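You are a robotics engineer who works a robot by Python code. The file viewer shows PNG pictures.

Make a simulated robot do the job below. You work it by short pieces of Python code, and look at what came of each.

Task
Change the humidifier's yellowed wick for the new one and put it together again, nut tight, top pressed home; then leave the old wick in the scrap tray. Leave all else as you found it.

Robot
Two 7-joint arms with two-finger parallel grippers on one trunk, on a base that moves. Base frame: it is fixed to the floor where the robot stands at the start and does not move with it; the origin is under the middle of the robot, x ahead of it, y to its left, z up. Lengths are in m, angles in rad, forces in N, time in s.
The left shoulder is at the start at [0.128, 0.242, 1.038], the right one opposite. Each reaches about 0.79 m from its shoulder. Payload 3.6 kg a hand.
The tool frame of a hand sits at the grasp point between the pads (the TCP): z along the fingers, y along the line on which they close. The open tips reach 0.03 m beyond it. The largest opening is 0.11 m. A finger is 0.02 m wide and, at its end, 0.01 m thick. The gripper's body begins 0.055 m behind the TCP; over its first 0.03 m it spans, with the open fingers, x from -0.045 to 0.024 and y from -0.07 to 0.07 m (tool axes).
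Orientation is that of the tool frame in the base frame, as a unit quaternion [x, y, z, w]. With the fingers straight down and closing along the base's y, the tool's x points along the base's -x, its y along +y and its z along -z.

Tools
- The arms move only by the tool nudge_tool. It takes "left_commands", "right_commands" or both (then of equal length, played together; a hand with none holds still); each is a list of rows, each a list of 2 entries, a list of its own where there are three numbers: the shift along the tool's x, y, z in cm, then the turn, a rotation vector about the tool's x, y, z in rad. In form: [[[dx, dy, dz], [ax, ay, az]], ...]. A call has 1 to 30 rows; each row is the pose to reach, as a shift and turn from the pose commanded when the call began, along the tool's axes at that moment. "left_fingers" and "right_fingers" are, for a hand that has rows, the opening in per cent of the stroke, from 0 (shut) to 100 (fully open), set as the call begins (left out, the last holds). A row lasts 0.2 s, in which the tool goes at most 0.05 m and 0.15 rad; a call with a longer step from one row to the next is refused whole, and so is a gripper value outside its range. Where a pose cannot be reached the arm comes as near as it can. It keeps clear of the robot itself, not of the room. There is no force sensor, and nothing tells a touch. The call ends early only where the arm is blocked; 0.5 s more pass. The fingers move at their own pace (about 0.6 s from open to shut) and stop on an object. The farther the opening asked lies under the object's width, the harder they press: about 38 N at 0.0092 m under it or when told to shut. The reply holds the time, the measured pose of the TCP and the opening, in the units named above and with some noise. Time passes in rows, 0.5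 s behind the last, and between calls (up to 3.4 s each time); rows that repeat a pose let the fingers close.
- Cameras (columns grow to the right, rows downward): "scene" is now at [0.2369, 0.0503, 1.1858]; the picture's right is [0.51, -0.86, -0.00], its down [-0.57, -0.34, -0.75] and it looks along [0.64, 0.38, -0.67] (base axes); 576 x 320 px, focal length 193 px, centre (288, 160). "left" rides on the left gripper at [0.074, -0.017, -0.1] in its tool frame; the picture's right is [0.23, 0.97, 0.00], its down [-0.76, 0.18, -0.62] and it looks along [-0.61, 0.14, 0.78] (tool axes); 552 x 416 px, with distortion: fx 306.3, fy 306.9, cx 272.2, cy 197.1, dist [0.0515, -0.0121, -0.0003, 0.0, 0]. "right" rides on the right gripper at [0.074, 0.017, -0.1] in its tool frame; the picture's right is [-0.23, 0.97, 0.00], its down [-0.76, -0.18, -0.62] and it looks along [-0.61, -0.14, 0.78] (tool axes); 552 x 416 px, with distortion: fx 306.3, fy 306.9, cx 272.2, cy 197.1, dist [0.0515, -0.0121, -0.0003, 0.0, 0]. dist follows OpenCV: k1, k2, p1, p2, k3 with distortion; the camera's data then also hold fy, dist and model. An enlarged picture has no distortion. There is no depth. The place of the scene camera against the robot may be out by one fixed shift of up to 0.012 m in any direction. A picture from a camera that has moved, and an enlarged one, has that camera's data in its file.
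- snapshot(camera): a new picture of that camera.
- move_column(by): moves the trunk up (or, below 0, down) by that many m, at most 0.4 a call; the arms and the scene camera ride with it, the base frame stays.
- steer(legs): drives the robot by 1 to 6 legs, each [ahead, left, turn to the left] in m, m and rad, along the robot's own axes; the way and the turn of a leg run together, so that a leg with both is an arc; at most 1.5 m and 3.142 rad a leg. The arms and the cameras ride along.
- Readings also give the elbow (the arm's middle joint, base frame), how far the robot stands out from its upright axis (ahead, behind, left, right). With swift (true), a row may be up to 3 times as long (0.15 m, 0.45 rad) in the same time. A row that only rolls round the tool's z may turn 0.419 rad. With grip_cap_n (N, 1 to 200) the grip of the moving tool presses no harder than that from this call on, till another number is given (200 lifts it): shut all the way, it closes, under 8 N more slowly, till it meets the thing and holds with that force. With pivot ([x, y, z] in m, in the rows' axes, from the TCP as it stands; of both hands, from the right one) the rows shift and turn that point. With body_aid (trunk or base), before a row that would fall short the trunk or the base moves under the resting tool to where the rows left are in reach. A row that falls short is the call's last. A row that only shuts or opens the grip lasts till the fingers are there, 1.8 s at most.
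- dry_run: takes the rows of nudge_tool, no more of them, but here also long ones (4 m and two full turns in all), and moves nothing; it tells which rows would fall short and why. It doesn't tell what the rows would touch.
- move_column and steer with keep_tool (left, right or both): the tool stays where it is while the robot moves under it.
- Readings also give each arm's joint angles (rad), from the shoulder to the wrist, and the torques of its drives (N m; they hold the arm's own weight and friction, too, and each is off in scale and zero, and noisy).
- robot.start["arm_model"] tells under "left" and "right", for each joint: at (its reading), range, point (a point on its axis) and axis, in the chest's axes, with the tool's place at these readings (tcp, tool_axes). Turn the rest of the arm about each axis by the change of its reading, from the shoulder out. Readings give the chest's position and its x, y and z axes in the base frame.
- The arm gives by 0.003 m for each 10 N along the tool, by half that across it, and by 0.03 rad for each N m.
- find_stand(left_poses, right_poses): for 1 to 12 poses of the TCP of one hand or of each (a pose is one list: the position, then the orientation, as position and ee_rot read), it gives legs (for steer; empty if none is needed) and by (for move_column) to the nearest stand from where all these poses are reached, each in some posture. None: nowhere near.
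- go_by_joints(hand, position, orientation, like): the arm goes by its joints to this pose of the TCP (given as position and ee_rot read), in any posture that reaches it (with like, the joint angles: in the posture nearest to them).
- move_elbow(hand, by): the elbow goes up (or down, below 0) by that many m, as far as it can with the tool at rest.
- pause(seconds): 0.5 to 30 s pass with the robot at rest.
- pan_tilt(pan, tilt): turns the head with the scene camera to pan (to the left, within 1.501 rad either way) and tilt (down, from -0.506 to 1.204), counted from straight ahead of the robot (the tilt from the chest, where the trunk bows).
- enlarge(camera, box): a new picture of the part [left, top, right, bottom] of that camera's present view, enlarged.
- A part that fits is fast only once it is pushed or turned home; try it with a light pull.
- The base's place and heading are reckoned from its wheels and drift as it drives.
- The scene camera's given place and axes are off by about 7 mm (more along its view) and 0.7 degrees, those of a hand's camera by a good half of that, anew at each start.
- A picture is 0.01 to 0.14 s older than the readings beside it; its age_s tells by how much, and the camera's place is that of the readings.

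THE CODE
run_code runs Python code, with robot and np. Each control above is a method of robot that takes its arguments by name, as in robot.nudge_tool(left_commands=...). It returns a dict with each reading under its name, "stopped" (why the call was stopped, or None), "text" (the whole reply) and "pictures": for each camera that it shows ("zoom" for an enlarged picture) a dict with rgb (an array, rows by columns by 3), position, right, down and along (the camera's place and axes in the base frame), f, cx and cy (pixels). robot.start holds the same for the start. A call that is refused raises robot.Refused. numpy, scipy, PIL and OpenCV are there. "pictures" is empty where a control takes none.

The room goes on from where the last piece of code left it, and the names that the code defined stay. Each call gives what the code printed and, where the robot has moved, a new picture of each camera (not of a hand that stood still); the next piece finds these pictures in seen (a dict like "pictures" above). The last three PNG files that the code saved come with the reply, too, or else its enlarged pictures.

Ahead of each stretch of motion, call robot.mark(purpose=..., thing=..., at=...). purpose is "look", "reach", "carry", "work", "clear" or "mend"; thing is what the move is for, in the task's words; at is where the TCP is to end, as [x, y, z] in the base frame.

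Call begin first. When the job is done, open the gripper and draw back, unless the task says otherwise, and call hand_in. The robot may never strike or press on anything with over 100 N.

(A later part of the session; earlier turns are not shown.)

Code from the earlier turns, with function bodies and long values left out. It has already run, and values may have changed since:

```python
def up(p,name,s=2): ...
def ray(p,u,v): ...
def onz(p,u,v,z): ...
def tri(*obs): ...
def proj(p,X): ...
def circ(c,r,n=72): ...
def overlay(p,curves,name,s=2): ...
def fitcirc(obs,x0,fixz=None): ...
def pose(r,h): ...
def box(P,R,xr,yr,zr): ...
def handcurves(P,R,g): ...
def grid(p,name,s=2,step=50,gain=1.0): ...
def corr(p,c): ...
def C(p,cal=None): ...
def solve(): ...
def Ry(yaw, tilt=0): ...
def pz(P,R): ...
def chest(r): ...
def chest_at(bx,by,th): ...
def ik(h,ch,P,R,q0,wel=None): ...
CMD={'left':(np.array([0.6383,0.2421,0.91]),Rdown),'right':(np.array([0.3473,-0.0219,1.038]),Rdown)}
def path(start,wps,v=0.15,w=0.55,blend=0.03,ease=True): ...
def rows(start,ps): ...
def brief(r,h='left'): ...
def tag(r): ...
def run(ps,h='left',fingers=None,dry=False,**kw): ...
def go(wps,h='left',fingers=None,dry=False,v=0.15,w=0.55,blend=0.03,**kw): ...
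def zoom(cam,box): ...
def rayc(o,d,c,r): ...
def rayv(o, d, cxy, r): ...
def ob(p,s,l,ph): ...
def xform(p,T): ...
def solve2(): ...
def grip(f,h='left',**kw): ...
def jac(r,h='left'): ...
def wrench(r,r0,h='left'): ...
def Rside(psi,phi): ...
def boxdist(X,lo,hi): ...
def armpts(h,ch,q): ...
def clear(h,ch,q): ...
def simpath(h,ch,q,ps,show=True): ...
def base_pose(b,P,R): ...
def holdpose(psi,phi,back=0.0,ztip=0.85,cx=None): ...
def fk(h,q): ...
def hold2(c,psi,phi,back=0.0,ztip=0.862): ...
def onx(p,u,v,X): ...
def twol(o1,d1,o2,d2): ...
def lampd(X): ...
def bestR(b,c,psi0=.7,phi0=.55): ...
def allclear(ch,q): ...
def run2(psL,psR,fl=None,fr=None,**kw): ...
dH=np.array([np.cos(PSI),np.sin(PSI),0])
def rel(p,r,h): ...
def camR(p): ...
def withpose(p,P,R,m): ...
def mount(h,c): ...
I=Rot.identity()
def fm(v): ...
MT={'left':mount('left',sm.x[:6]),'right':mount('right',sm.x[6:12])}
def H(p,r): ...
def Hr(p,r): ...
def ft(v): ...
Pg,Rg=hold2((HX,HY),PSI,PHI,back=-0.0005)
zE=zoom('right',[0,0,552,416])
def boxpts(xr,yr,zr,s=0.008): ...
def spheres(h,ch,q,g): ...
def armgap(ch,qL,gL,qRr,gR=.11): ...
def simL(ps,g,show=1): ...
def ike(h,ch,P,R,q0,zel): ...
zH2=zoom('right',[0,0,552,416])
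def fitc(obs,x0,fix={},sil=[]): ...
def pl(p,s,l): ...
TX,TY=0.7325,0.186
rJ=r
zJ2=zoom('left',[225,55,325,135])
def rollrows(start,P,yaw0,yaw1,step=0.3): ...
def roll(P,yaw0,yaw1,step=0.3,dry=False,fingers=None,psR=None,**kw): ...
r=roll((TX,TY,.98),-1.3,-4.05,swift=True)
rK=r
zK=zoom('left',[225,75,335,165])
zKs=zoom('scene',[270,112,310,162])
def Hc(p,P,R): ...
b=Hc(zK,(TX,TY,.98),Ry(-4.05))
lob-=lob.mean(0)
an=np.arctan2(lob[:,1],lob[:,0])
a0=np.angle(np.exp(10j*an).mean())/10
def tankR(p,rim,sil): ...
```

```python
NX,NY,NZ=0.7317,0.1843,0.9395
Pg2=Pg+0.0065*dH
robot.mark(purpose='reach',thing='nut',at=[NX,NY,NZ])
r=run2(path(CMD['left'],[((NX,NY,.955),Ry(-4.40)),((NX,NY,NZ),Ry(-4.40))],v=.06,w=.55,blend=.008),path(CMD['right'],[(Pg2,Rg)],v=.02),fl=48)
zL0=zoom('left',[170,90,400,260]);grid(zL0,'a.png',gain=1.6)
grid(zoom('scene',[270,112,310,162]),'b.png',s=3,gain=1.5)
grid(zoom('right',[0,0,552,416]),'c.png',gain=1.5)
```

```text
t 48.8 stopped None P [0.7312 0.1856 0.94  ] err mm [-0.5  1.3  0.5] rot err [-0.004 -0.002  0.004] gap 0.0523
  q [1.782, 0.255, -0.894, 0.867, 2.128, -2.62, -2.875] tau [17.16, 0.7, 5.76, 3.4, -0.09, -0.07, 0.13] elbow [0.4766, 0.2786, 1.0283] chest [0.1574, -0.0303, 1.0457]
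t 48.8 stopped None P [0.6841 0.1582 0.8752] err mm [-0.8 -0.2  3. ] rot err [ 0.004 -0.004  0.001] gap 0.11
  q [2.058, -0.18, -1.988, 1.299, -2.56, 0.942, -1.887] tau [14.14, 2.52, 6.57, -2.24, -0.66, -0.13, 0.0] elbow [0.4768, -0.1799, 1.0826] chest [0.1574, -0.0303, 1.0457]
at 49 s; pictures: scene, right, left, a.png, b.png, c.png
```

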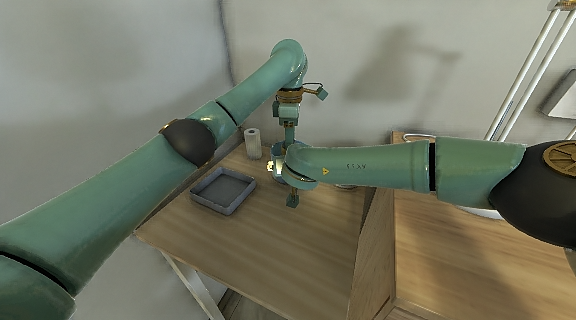

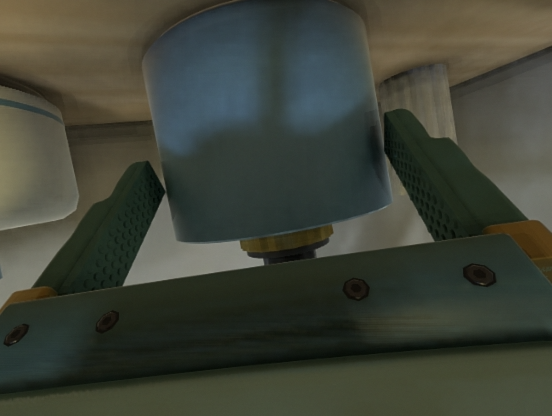

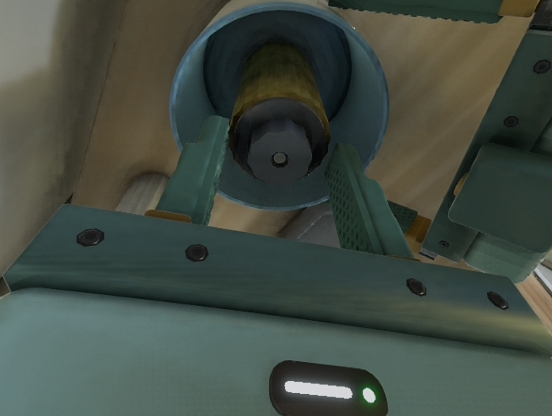

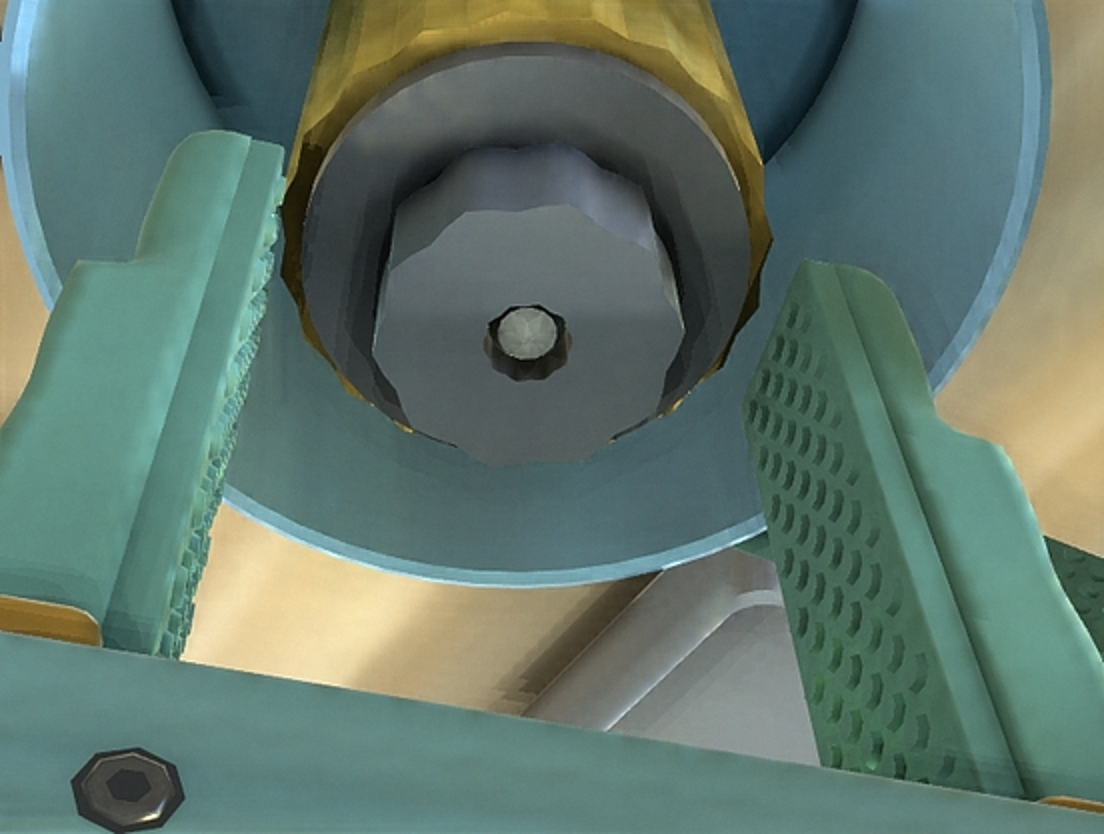

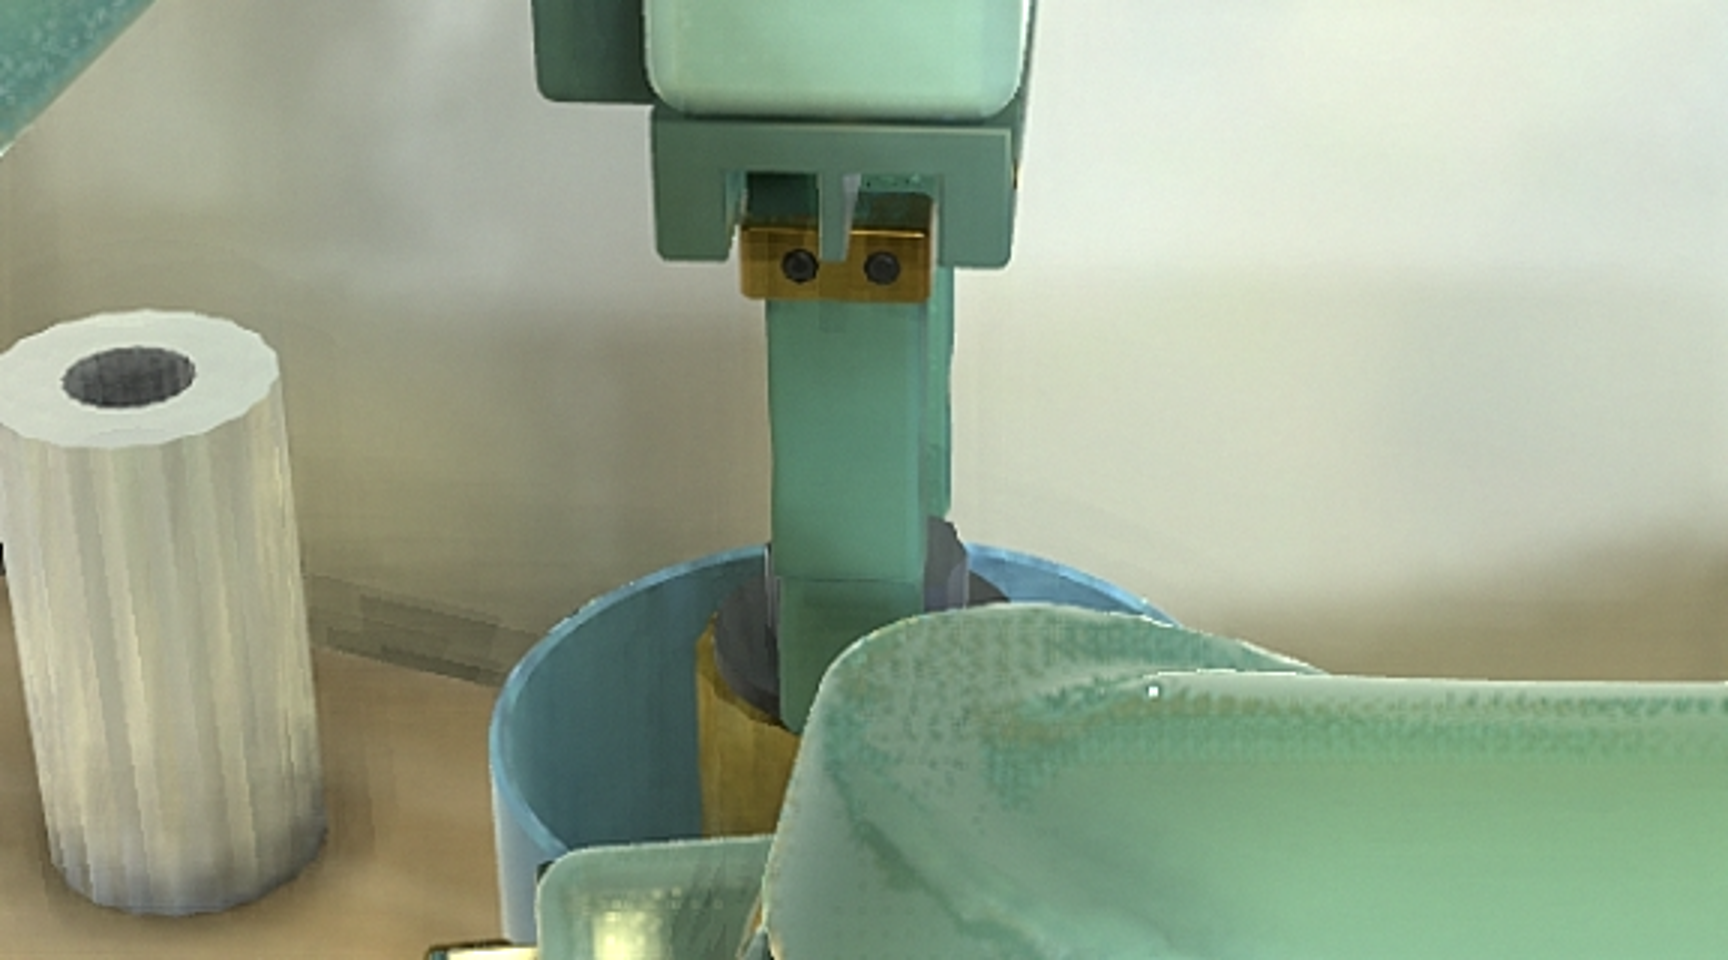

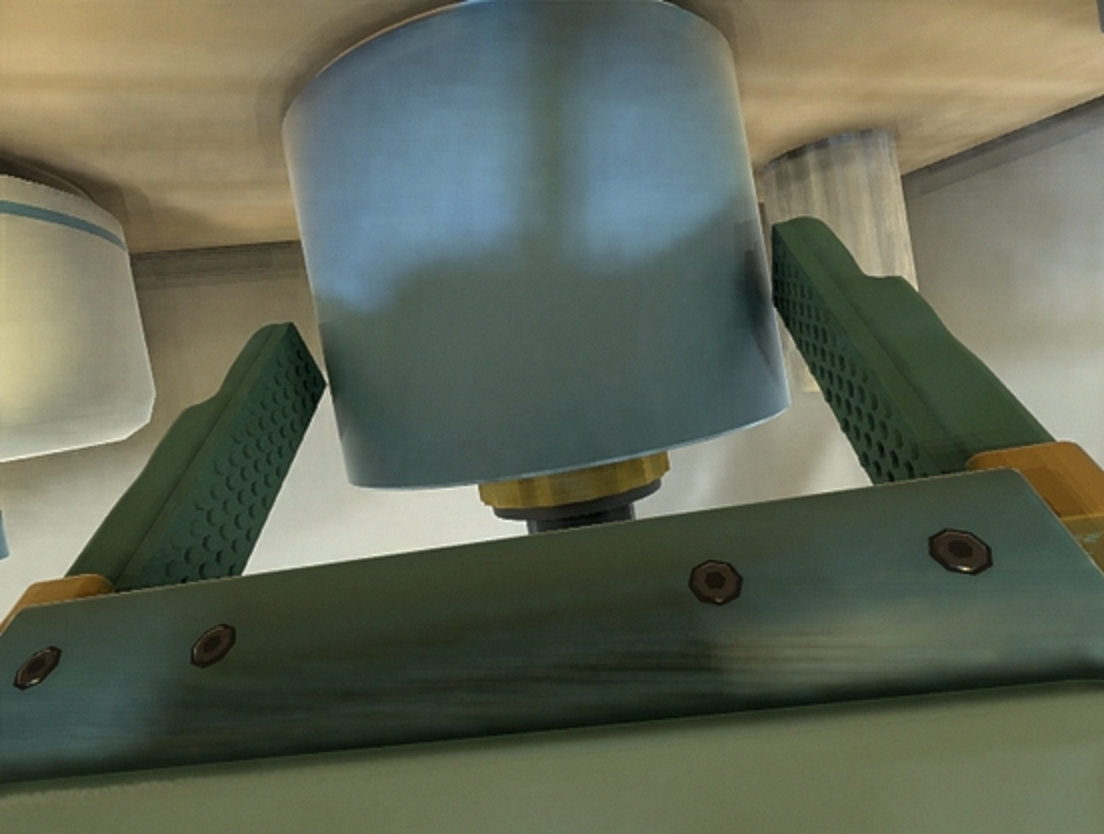

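```python
rL0=r
def Ht(p): return withpose(p,np.zeros(3),I,MT[p['cam']])
T0=Ht(zL0)
c_=onz(T0,527.5/2,343/2,0.0185);print('nut centre in tool',c_)
print(fitc(pl(T0,2,[(468,210),(567,204),(652,250),(686,328),(662,406),(583,461),(487,463),(404,425),(372,347),(391,268)]),[0,0,.0155,.018],{2:(.0155,.1)}))
print(fitc(pl(T0,2,[(302,270),(335,145),(540,53),(720,160),(750,250),(680,400),(350,375)]),[0,0,.0236,.032],{2:(.0237,.1)}))
print(armgap(chest(r),np.array(r['left_joint angles']),.03,np.array(r['right_joint angles'])))
q=np.array(r['left_joint angles'])
for d in range(0,7):
    qq=q.copy();qq[6]+=d*.95;print(armgap(chest(r),qq,.03,np.array(r['right_joint angles'])))
```

```text
nut centre in tool [ 0.0002 -0.0002  0.0185]
(array([ 0.    , -0.0002,  0.0155,  0.0186]), array([ 0. , -0.1, -0. ,  0. ,  0.1, -0. , -0.3,  0.4, -0.2,  0. , -0. ]))
(array([-0.0002, -0.0002,  0.0237,  0.0333]), array([-0. ,  0.3,  0.1, -0.4,  0. ,  0.3, -0.3, -0. ]))
(0.038, array([0.7 , 0.16, 0.94]))
(0.038, array([0.7 , 0.16, 0.94]))
(0.04, array([0.71, 0.16, 0.94]))
(0.048, array([0.7 , 0.2 , 0.91]))
(0.038, array([0.7 , 0.17, 0.94]))
(0.038, array([0.7 , 0.17, 0.94]))
(0.046, array([0.73, 0.15, 0.91]))
(0.041, array([0.7 , 0.18, 0.94]))
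at 49 s; pictures: none, as the robot has not moved
```

```python
r=grip(0);
r=grip(0,'right',grip_cap_n=26);brief(r);rM0=r
zM0=zoom('right',[200,190,380,290]);zM0l=zoom('left',[170,90,400,260])
robot.mark(purpose='work',thing='nut',at=[NX,NY,NZ+.001])
YAW=-4.40
r=roll((NX,NY,NZ+.001),YAW,YAW+1.885,step=.145);YAW+=1.885;brief(r,'right');rM1=r
zM1=zoom('right',[200,190,380,290]);zM1l=zoom('left',[170,90,400,260])
def pair(a,b,name,gain=1.6,s=2,axis=0):
    im=np.concatenate([a['rgb'],b['rgb']],axis);grid({'rgb':im},name,s=s,gain=gain)
pair(zM0,zM1,'a.png',2.0,axis=1);pair(zM0l,zM1l,'b.png',axis=1)
```

```text
t 49.7 stopped None P [0.7315 0.1855 0.9403] err mm [-0.2  1.2  0.8] rot err [-0.002 -0.003  0.004] gap 0.0271
  q [1.782, 0.255, -0.894, 0.869, 2.122, -2.618, -2.875] tau [16.9, 0.4, 5.16, 3.41, -0.26, -0.25, 0.07] elbow [0.4766, 0.2786, 1.0283] chest [0.1574, -0.0303, 1.0456]
["left joints allow a turn about the tool's z of: [0.175, -6.283]"]
t 50.5 stopped None P [0.6844 0.1598 0.8745] err mm [-0.5  1.4  2.3] rot err [ 0.003 -0.001  0.001] gap 0.1086
  q [2.059, -0.18, -1.988, 1.299, -2.557, 0.944, -1.888] tau [16.0, 2.86, 7.27, -2.38, -1.01, -0.15, -0.02] elbow [0.4761, -0.1795, 1.0847] chest [0.1576, -0.0303, 1.0456]
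["right joints allow a turn about the tool's z of: [5.236, -1.571]"]
t 50.5 stopped None P [0.7311 0.1846 0.9415] err mm [-0.6  0.3  2. ] rot err [-0.001 -0.004  0.006] gap 0.0271
  q [1.782, 0.255, -0.892, 0.869, 2.119, -2.618, -2.876] tau [15.66, 0.61, 5.4, 3.69, 0.23, -0.15, -0.16] elbow [0.4766, 0.2786, 1.0283] chest [0.1576, -0.0303, 1.0456]
t 53.7 stopped None P [0.7306 0.1857 0.9418] err mm [-1.1  1.4  1.3] rot err [ 0.008 -0.004  0.002] gap 0.027
  q [1.943, 0.328, -1.326, 0.866, 2.264, -2.283, -1.185] tau [16.41, -0.67, 7.65, 2.21, 0.7, 0.32, 0.08] elbow [0.4693, 0.2925, 1.0674] chest [0.1575, -0.0301, 1.0457]
["left joints allow a turn about the tool's z of: [2.094, -4.538]"]
t 53.7 stopped None P [0.6826 0.1587 0.8744] err mm [-2.3  0.3  2.2] rot err [ 0.003 -0.001  0.001] gap 0.1079
  q [2.061, -0.18, -1.988, 1.304, -2.559, 0.948, -1.887] tau [14.55, 3.4, 6.4, -3.34, -0.74, -0.08, -0.04] elbow [0.4761, -0.1795, 1.0847] chest [0.1575, -0.0301, 1.0457]
at 54 s; pictures: scene, left
```

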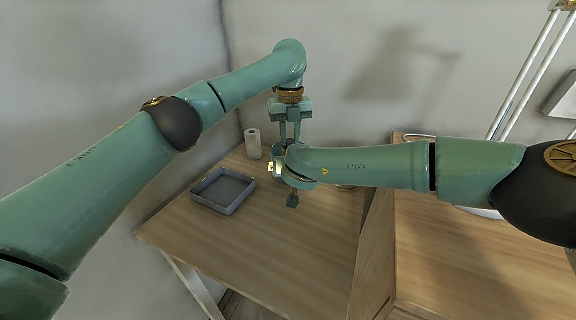

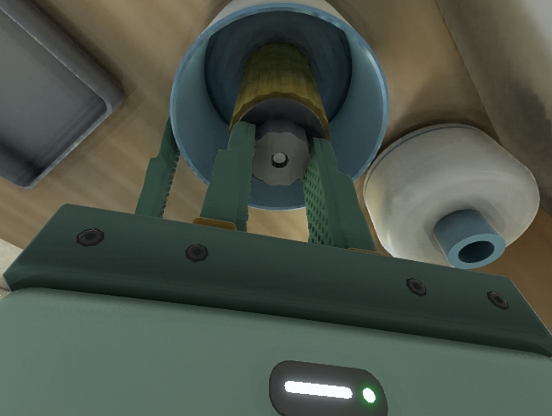

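```python
pair(zM0,zM1,'a.png',2.0,s=1,axis=1);grid(zM0l,'b.png',gain=1.6);grid(zM1l,'c.png',gain=1.6)
```

```text
at 54 s; pictures: a.png, b.png, c.png
```

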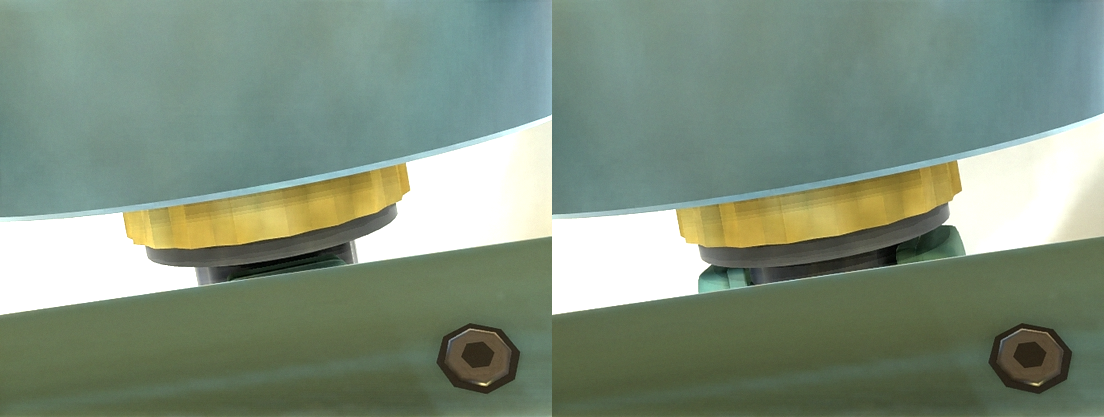

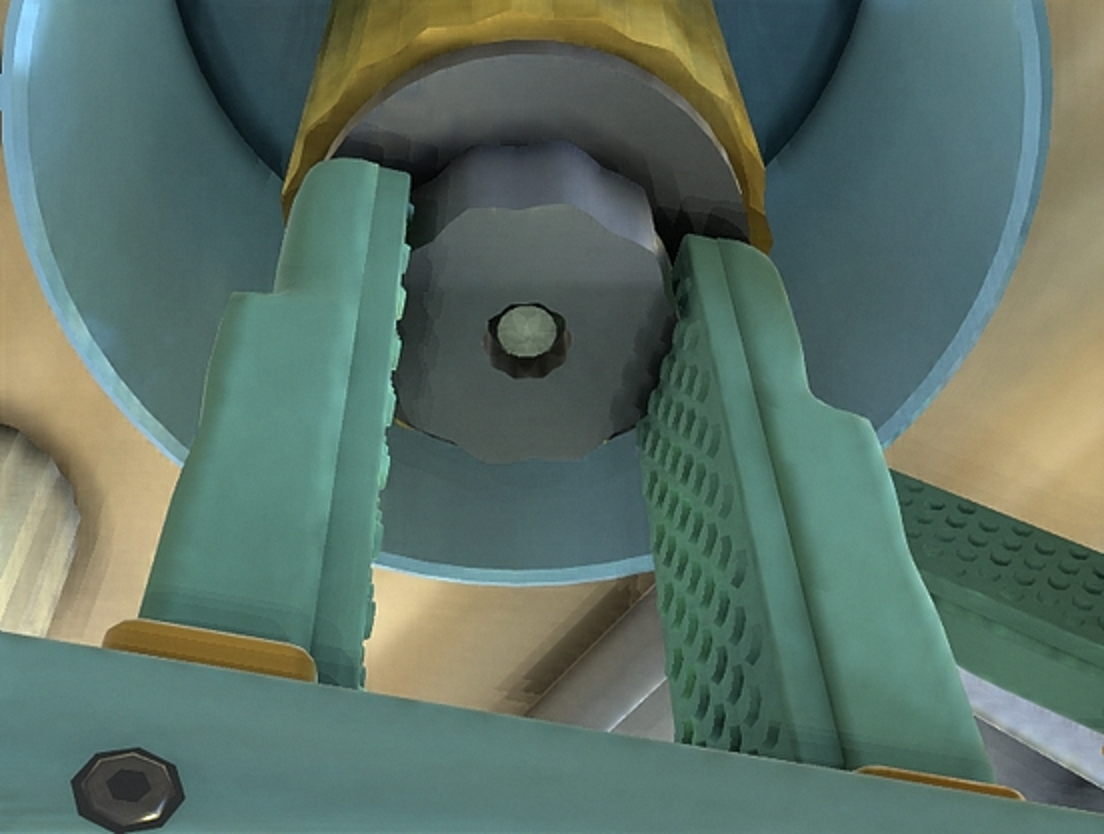

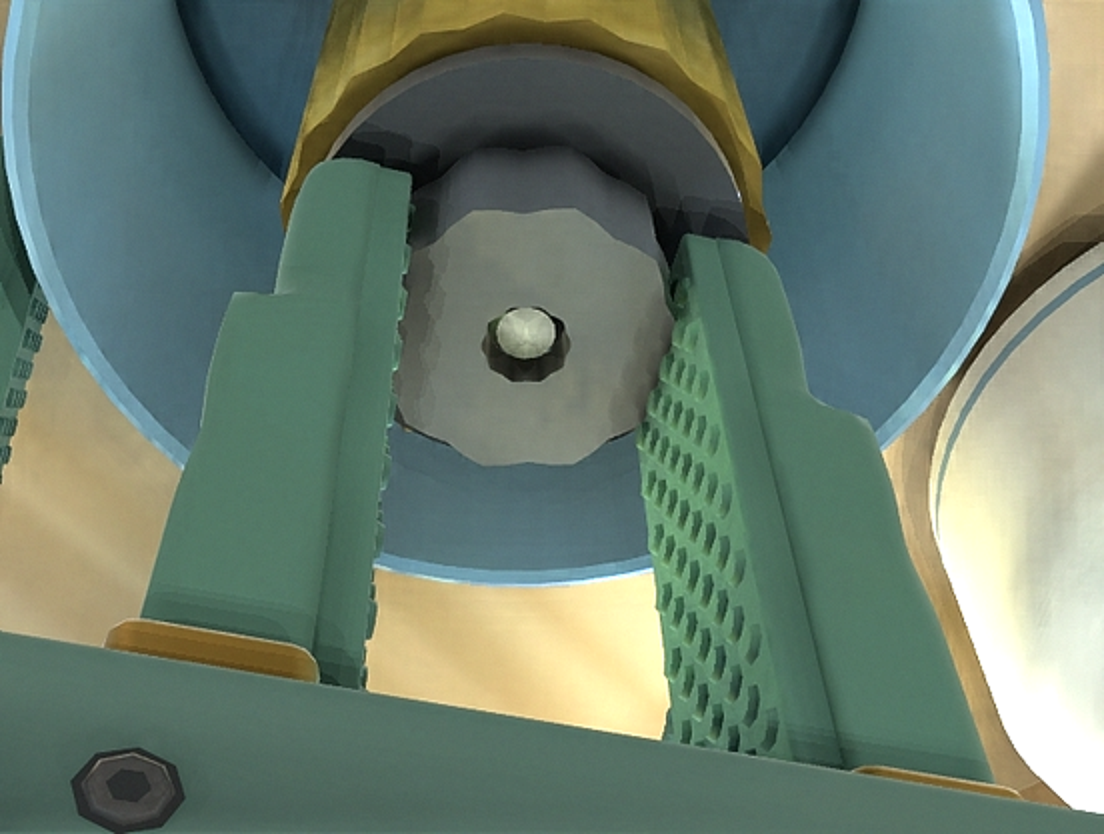

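```python
r=roll((NX,NY,NZ+.0025),YAW,YAW+3.77,step=.28,swift=True);YAW+=3.77;brief(r,'right');rM2=r
zM2=zoom('right',[200,190,380,290]);zM2l=zoom('left',[170,90,400,260])
pair(zM1,zM2,'a.png',2.0,s=1,axis=1);grid(zM2l,'b.png',gain=1.6)
```

```text
t 57.1 stopped None P [0.7316 0.1859 0.9431] err mm [-0.1  1.6  1.1] rot err [ 0.001 -0.009  0.002] gap 0.027
  q [2.18, 0.319, -1.92, 0.871, 2.557, -1.902, 2.344] tau [17.57, 0.02, 7.54, -0.72, 0.47, -0.15, 0.12] elbow [0.4583, 0.2912, 1.1265] chest [0.1577, -0.0308, 1.0469]
["left joints allow a turn about the tool's z of: [5.934, -0.873]"]
t 57.1 stopped None P [0.6834 0.1601 0.8733] err mm [-1.5  1.7  1.1] rot err [ 0.002 -0.002  0.003] gap 0.107
  q [2.056, -0.178, -1.99, 1.3, -2.559, 0.942, -1.887] tau [14.43, 2.89, 6.78, -3.04, -0.69, -0.04, -0.02] elbow [0.4761, -0.1795, 1.0847] chest [0.1577, -0.0308, 1.0469]
at 57 s; pictures: scene, left, a.png, b.png
```

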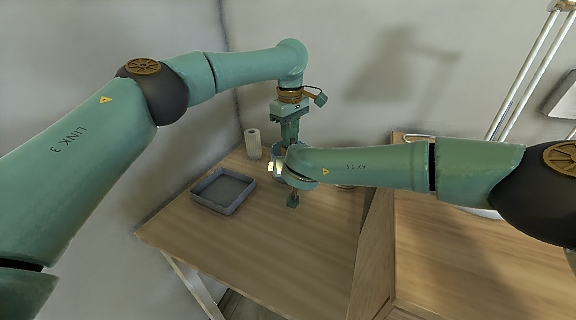

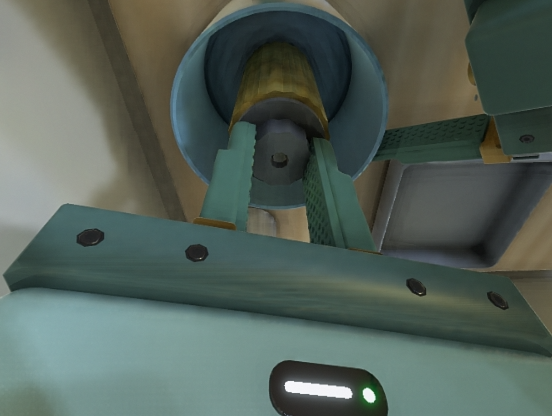

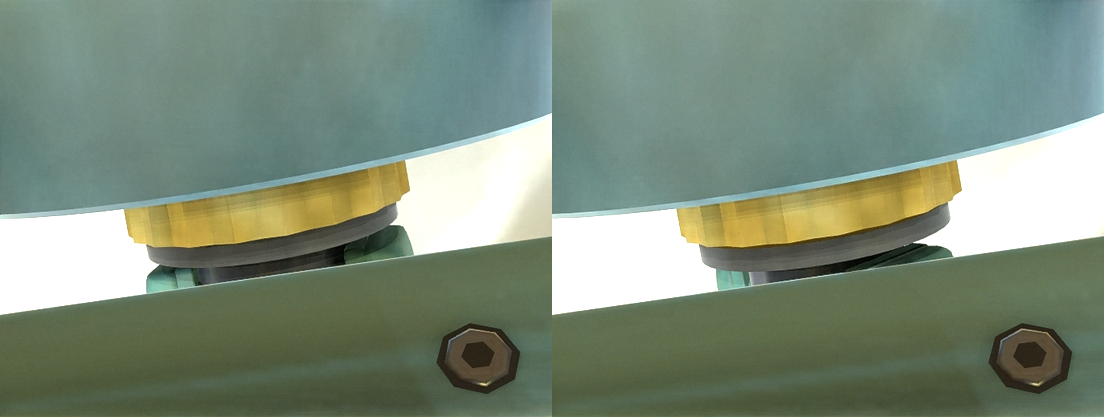

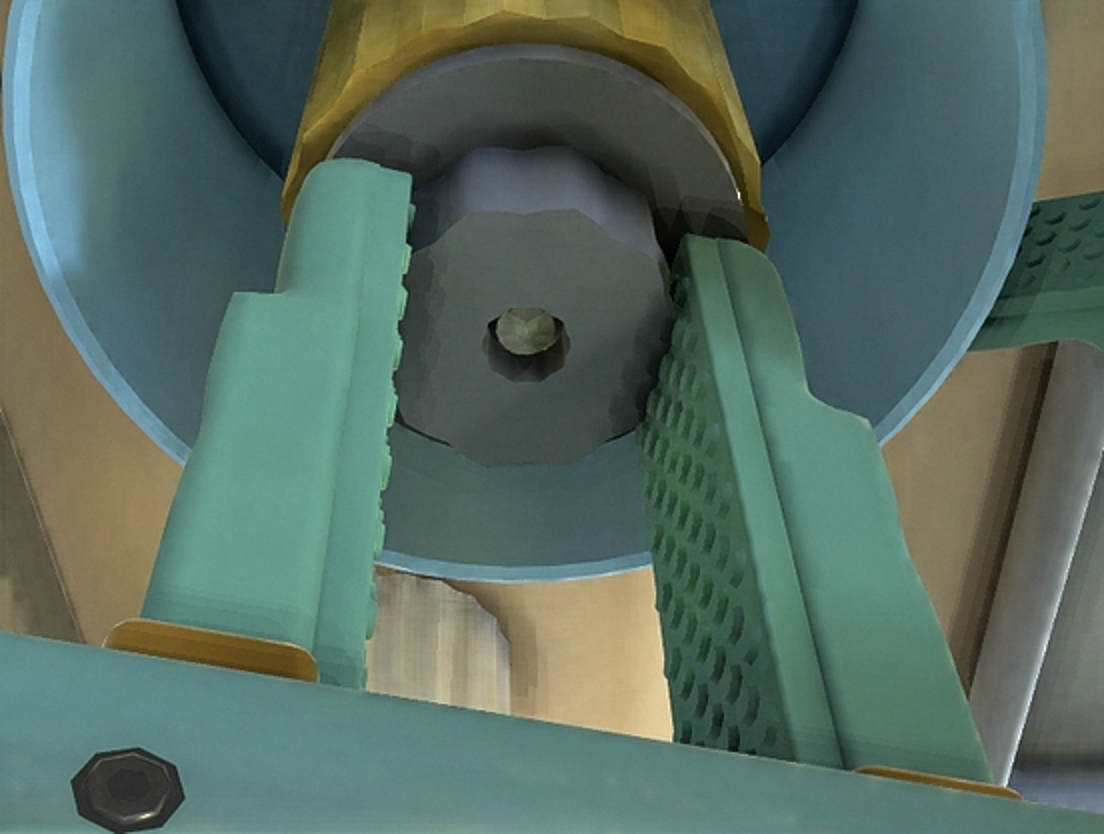

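```python
ST=5.655;PITCH=0.0013;turned=5.655
def quiet(fn,*a,**k):
    import io,contextlib
    with contextlib.redirect_stdout(io.StringIO()): r=fn(*a,**k)
    if r['stopped']:print('STOPPED',r['stopped'],r['text'])
    return r
def zn(t): return NZ+t/(2*np.pi)*PITCH
r=run2([CMD['left']],[CMD['right']],fl=40,grip_cap_n=12)
r=quiet(roll,(NX,NY,zn(turned)+.0003),YAW,YAW-ST,step=.41,swift=True);YAW-=ST
zb=zoom('left',[170,90,400,260])
r=grip(0,grip_cap_n=200)
r=roll((NX,NY,zn(turned+ST)+.0018),YAW,YAW+ST,step=.33,swift=True);YAW+=ST;turned+=ST;brief(r,'right')
zM3=zoom('right',[200,190,380,290]);zM3l=zoom('left',[170,90,400,260])
pair(zM2,zM3,'a.png',2.0,s=1,axis=1);grid(zb,'b.png',gain=1.6);grid(zM3l,'c.png',gain=1.6)
```

```text
t 57.7 stopped None P [0.73   0.1848 0.9433] err mm [-1.7  0.5  1.3] rot err [-0.004 -0.001  0.   ] gap 0.0439
  q [2.178, 0.318, -1.918, 0.862, 2.569, -1.915, 2.34] tau [16.85, 0.65, 6.48, -0.63, -0.13, -0.02, 0.08] elbow [0.4613, 0.2899, 1.1211] chest [0.1574, -0.0308, 1.047]
t 57.7 stopped None P [0.6834 0.16   0.8731] err mm [-1.5  1.6  0.9] rot err [ 0.    -0.     0.002] gap 0.1072
  q [2.056, -0.18, -1.99, 1.297, -2.557, 0.941, -1.89] tau [14.85, 3.19, 6.88, -1.71, -0.66, -0.15, 0.03] elbow [0.4761, -0.1795, 1.0847] chest [0.1574, -0.0308, 1.047]
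t 62.0 stopped None P [0.7324 0.1853 0.9419] err mm [0.7 1.  0.9] rot err [-0.001 -0.004  0.001] gap 0.0282
  q [1.765, 0.234, -0.815, 0.866, 2.114, -2.698, -2.833] tau [15.38, 0.56, 5.41, 3.81, 0.18, 0.01, 0.12] elbow [0.4771, 0.2737, 1.0245] chest [0.1563, -0.0311, 1.0452]
["left joints allow a turn about the tool's z of: [0.175, -6.283]"]
t 66.4 stopped None P [0.7327 0.187  0.9448] err mm [1.  2.7 1.2] rot err [-0.002 -0.004 -0.001] gap 0.0269
  q [2.183, 0.318, -1.915, 0.859, 2.564, -1.916, 2.34] tau [17.28, -0.23, 8.41, -0.09, 0.44, -0.34, 0.1] elbow [0.4606, 0.2926, 1.1188] chest [0.1585, -0.0294, 1.045]
["left joints allow a turn about the tool's z of: [5.934, -0.873]"]
t 66.4 stopped None P [0.6836 0.1585 0.8742] err mm [-1.3  0.1  2. ] rot err [0.002 0.005 0.004] gap 0.1065
  q [2.061, -0.175, -1.986, 1.304, -2.552, 0.941, -1.892] tau [15.69, 3.42, 6.94, -2.52, -1.06, -0.11, -0.02] elbow [0.479, -0.1815, 1.0835] chest [0.1585, -0.0294, 1.045]
at 66 s; pictures: scene, a.png, b.png, c.png
```

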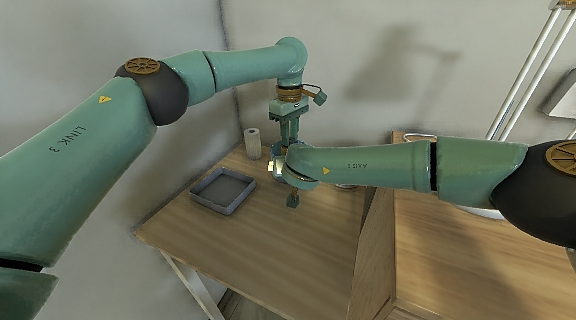

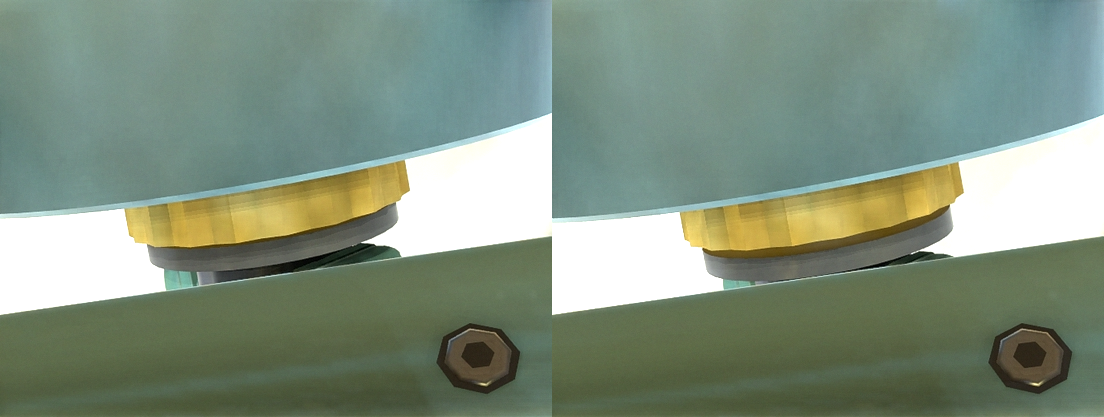

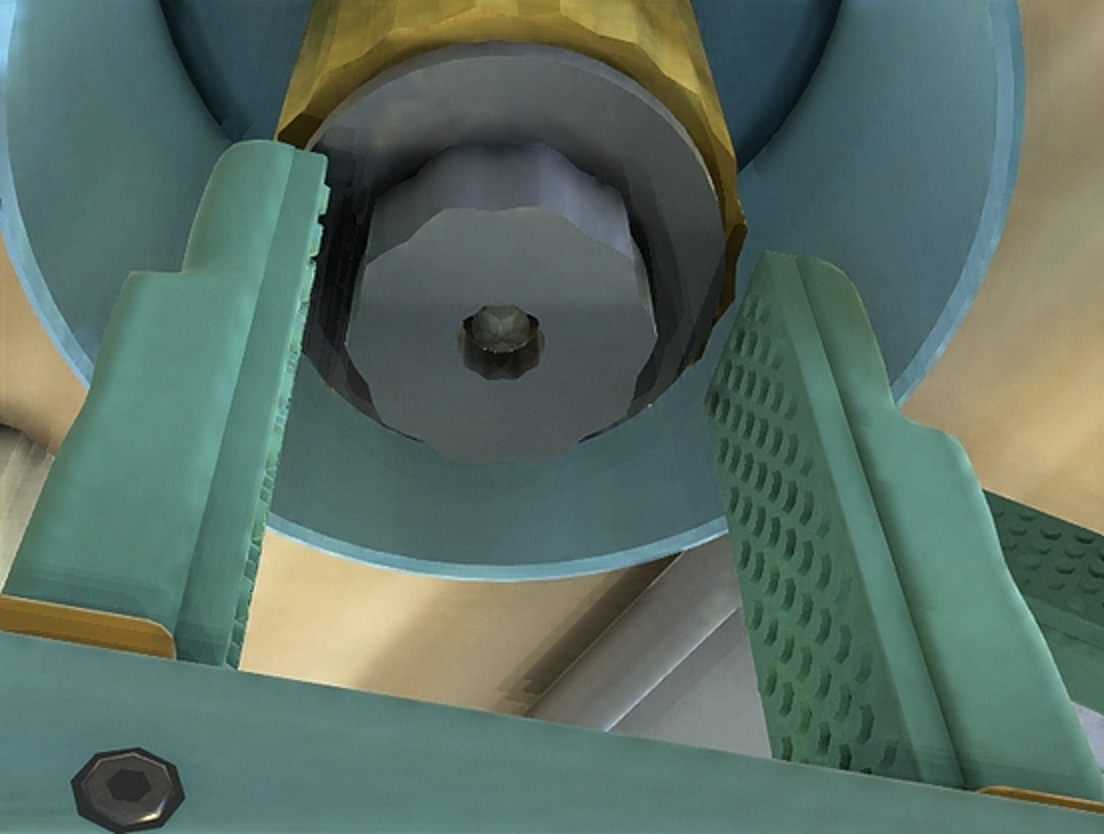

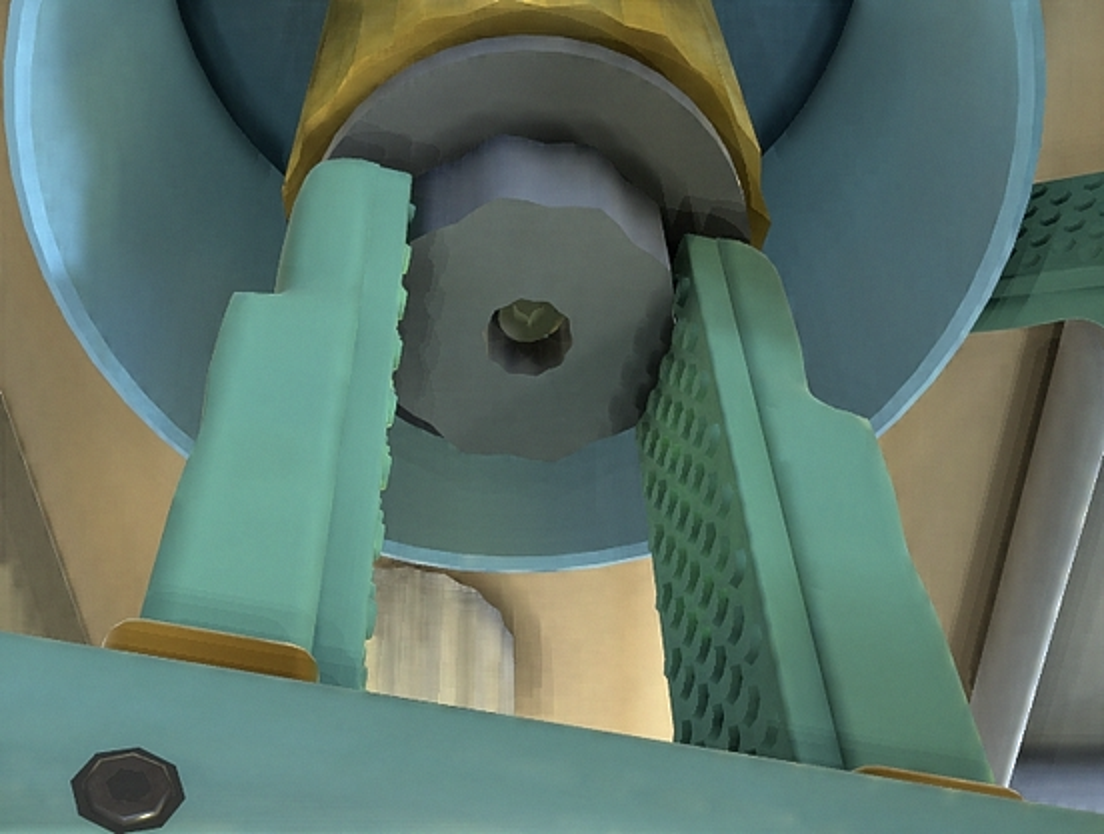

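```python
r0=r
r=run([(CMD['left'][0]+[0,0,.0015],CMD['left'][1]),(CMD['left'][0]+[0,0,.003],CMD['left'][1])]);brief(r,'right');print(wrench(r,r0))
zM4=zoom('right',[200,190,380,290]);zM4l=zoom('left',[170,90,400,260])
pair(zM3,zM4,'a.png',2.0,s=1,axis=1);grid(zM4l,'c.png',gain=1.6)
```

```text
t 66.9 stopped None P [0.7328 0.1861 0.9447] err mm [ 1.1  1.8 -1.9] rot err [ 0.004 -0.009  0.   ] gap 0.0269
  q [2.185, 0.318, -1.916, 0.866, 2.56, -1.913, 2.344] tau [19.05, -0.16, 8.57, -0.04, 0.54, -0.14, 0.17] elbow [0.4602, 0.2906, 1.1225] chest [0.1586, -0.0293, 1.045]
["left joints allow a turn about the tool's z of: [5.934, -0.873]"]
t 66.9 stopped None P [0.6839 0.1583 0.8744] err mm [-1.  -0.1  2.2] rot err [ 0.005  0.002 -0.   ] gap 0.1065
  q [2.061, -0.175, -1.984, 1.306, -2.555, 0.944, -1.888] tau [15.11, 2.51, 7.01, -2.69, -0.9, -0.22, -0.13] elbow [0.479, -0.1815, 1.0835] chest [0.1586, -0.0293, 1.045]
[-4.4493  0.3125  1.5439 -0.2003 -0.9333  0.0777]
at 67 s; pictures: scene, a.png, c.png
```

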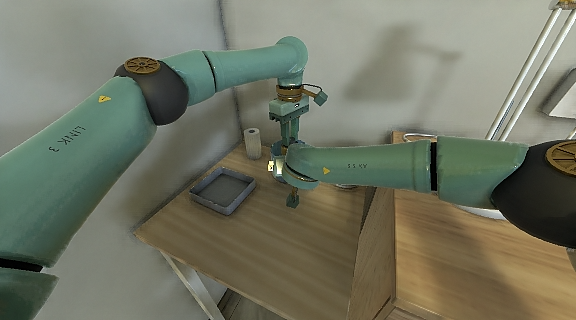

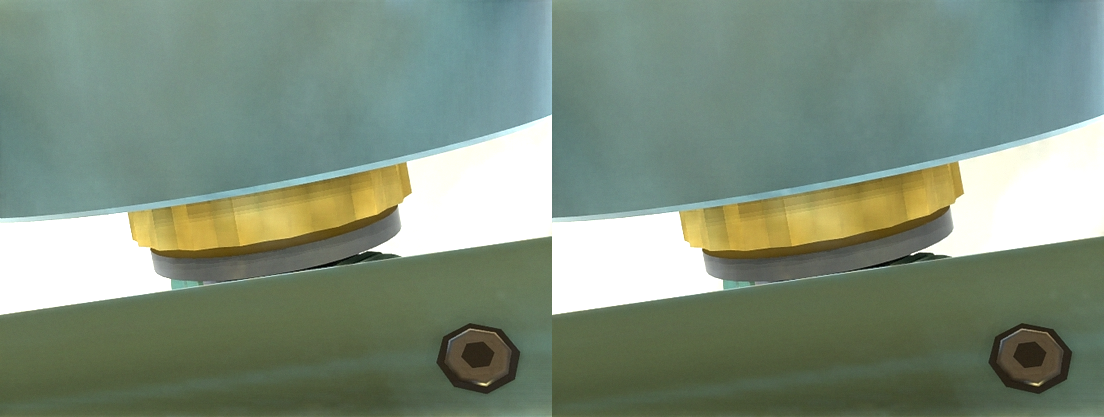

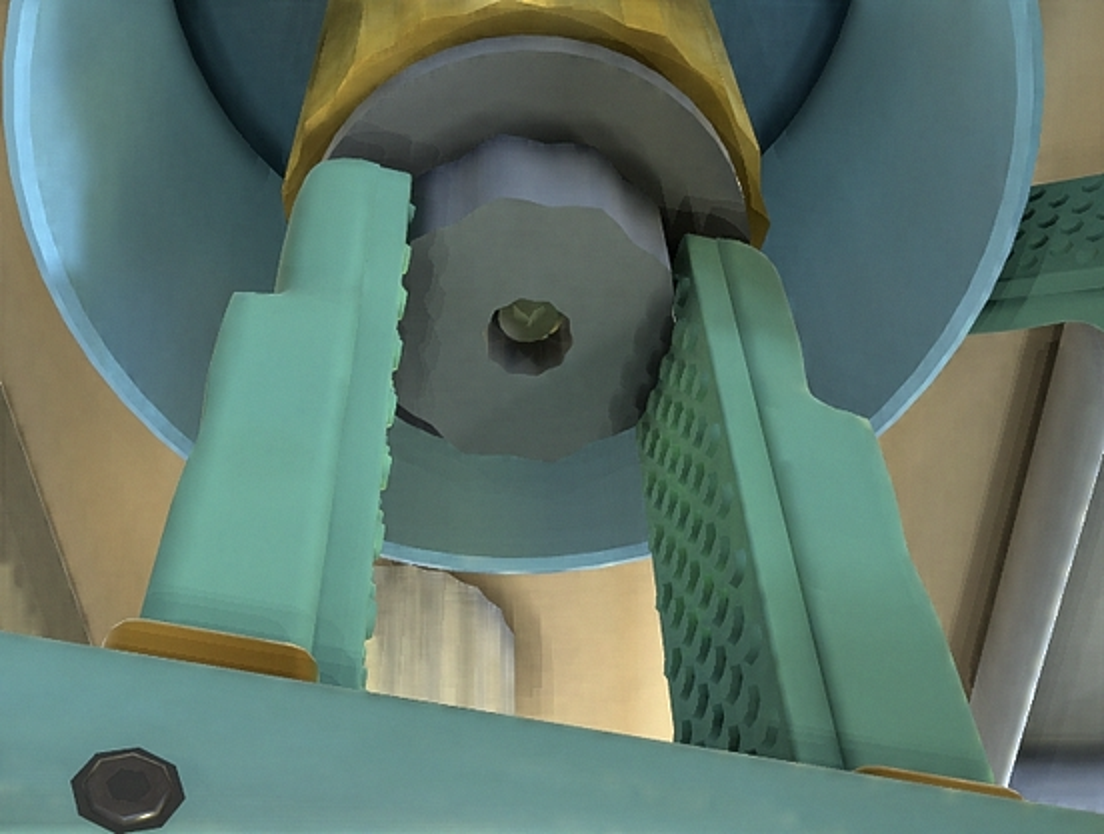

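```python
PITCH=0.0015;NX,NY=0.7342,0.1851
r=quiet(run,[(np.array([CMD['left'][0][0],CMD['left'][0][1],zn(turned)+.001]),CMD['left'][1])],fingers=40)
za=zoom('left',[170,90,400,260])
r=roll((NX,NY,zn(turned)),YAW,YAW-ST,step=.41,swift=True);YAW-=ST;brief(r,'right')
zb=zoom('left',[170,90,400,260]);grid(za,'a.png',gain=1.6);grid(zb,'b.png',gain=1.6)
```

```text
t 71.3 stopped None P [0.7337 0.1863 0.9436] err mm [-0.5  1.2  1.4] rot err [-0.004 -0.002 -0.004] gap 0.044
  q [1.78, 0.234, -0.845, 0.84, 2.105, -2.66, -2.876] tau [16.77, 0.11, 4.94, 3.45, -0.1, -0.07, 0.12] elbow [0.478, 0.2714, 1.0276] chest [0.1565, -0.0302, 1.0463]
["left joints allow a turn about the tool's z of: [0.175, -6.283]"]
t 71.3 stopped None P [0.6843 0.1581 0.8755] err mm [-0.6 -0.3  3.3] rot err [ 0.002 -0.002  0.003] gap 0.1045
  q [2.061, -0.178, -1.988, 1.3, -2.555, 0.942, -1.892] tau [13.84, 2.47, 6.69, -2.3, -0.53, -0.12, -0.08] elbow [0.4775, -0.1812, 1.0819] chest [0.1565, -0.0302, 1.0463]
at 71 s; pictures: scene, left, a.png, b.png
```

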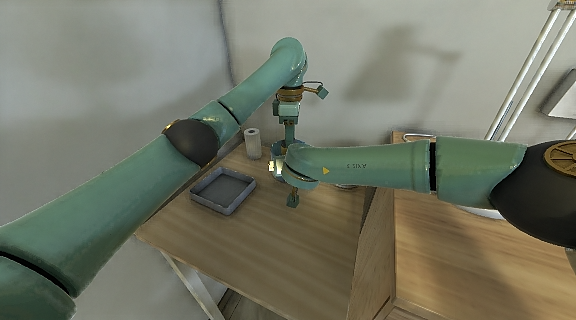

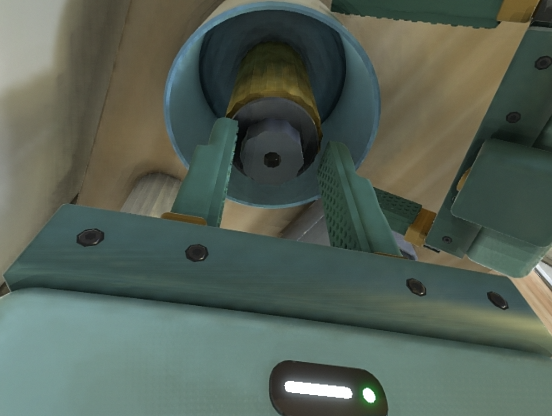

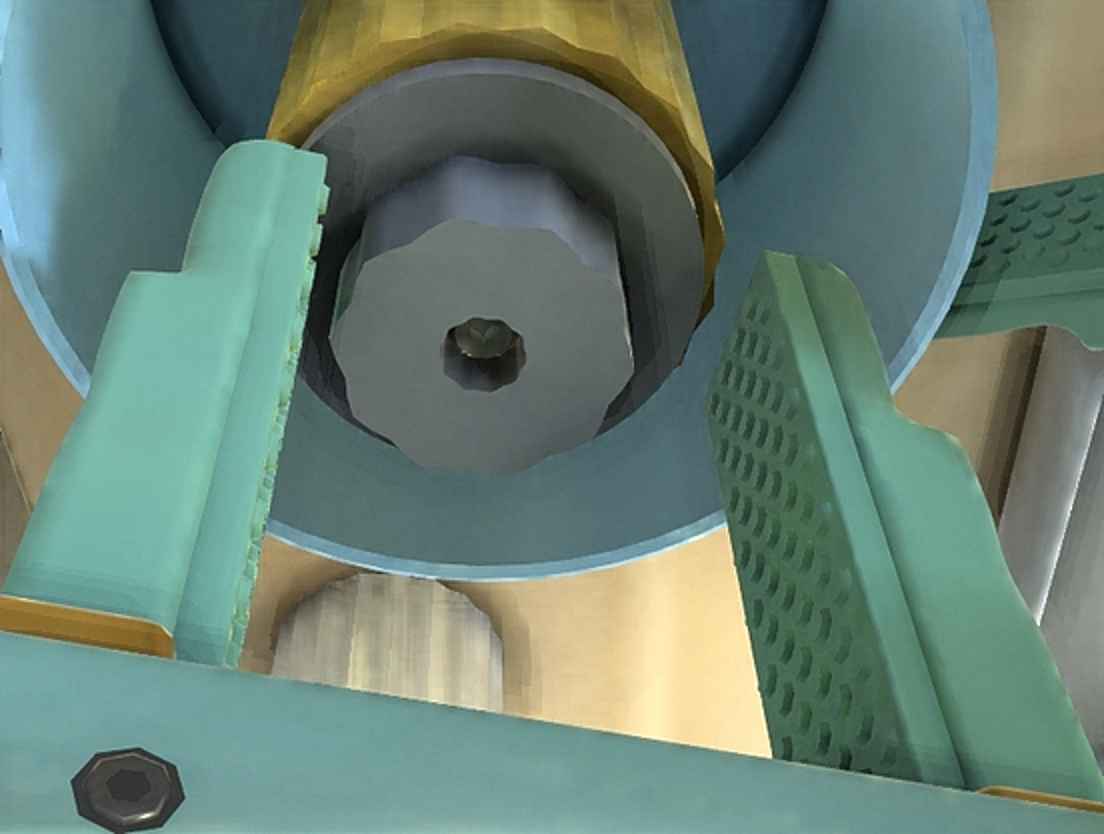

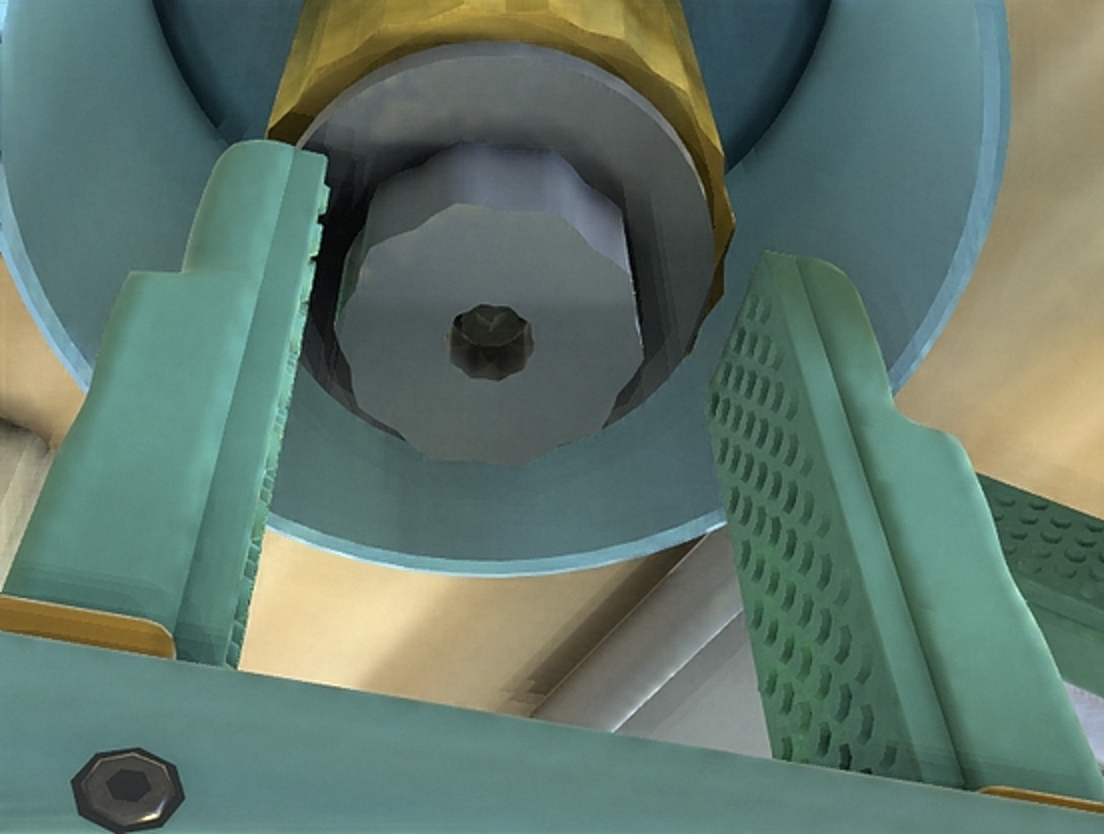

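```python
def nut_tool(p,pts):
    T=Ht(p);f=fitc(pl(T,2,pts),[0,0,.0155,.018],{2:(.0155,.05)})[0]
    L=np.array([onz(T,u/2,v/2,f[3])[:2] for u,v in pts])-f[:2];an=np.arctan2(L[:,1],L[:,0])
    return f,np.angle(np.exp(10j*an).mean())/10
print(nut_tool(zL0,[(468,210),(567,204),(652,250),(686,328),(662,406),(583,461),(487,463),(404,425),(372,347),(391,268)]))
f,a=nut_tool(zb,[(453,203),(551,211),(624,263),(644,343),(607,421),(522,466),(428,459),(355,407),(335,331),(371,256)]);print(f,a)
hc=onz(Ht(zb),490.5/2,342/2,0.0185);print(hc)
Wc=CMD['left'][0]+CMD['left'][1].apply([hc[0]-.0002,hc[1],0]);print(Wc)
tc=tankR(zoom('right',[0,0,552,416]),[(362,481)],[(300,160)]) if False else None
```

```text
(array([ 0.    , -0.0002,  0.0155,  0.0186]), np.float64(0.0071861974289107846))
[-0.0018 -0.0036  0.0155  0.0201] 0.1541205084295738
[-0.0005 -0.0038  0.0185]
[0.7376 0.187  0.9422]
at 71 s; pictures: none, as the robot has not moved
```

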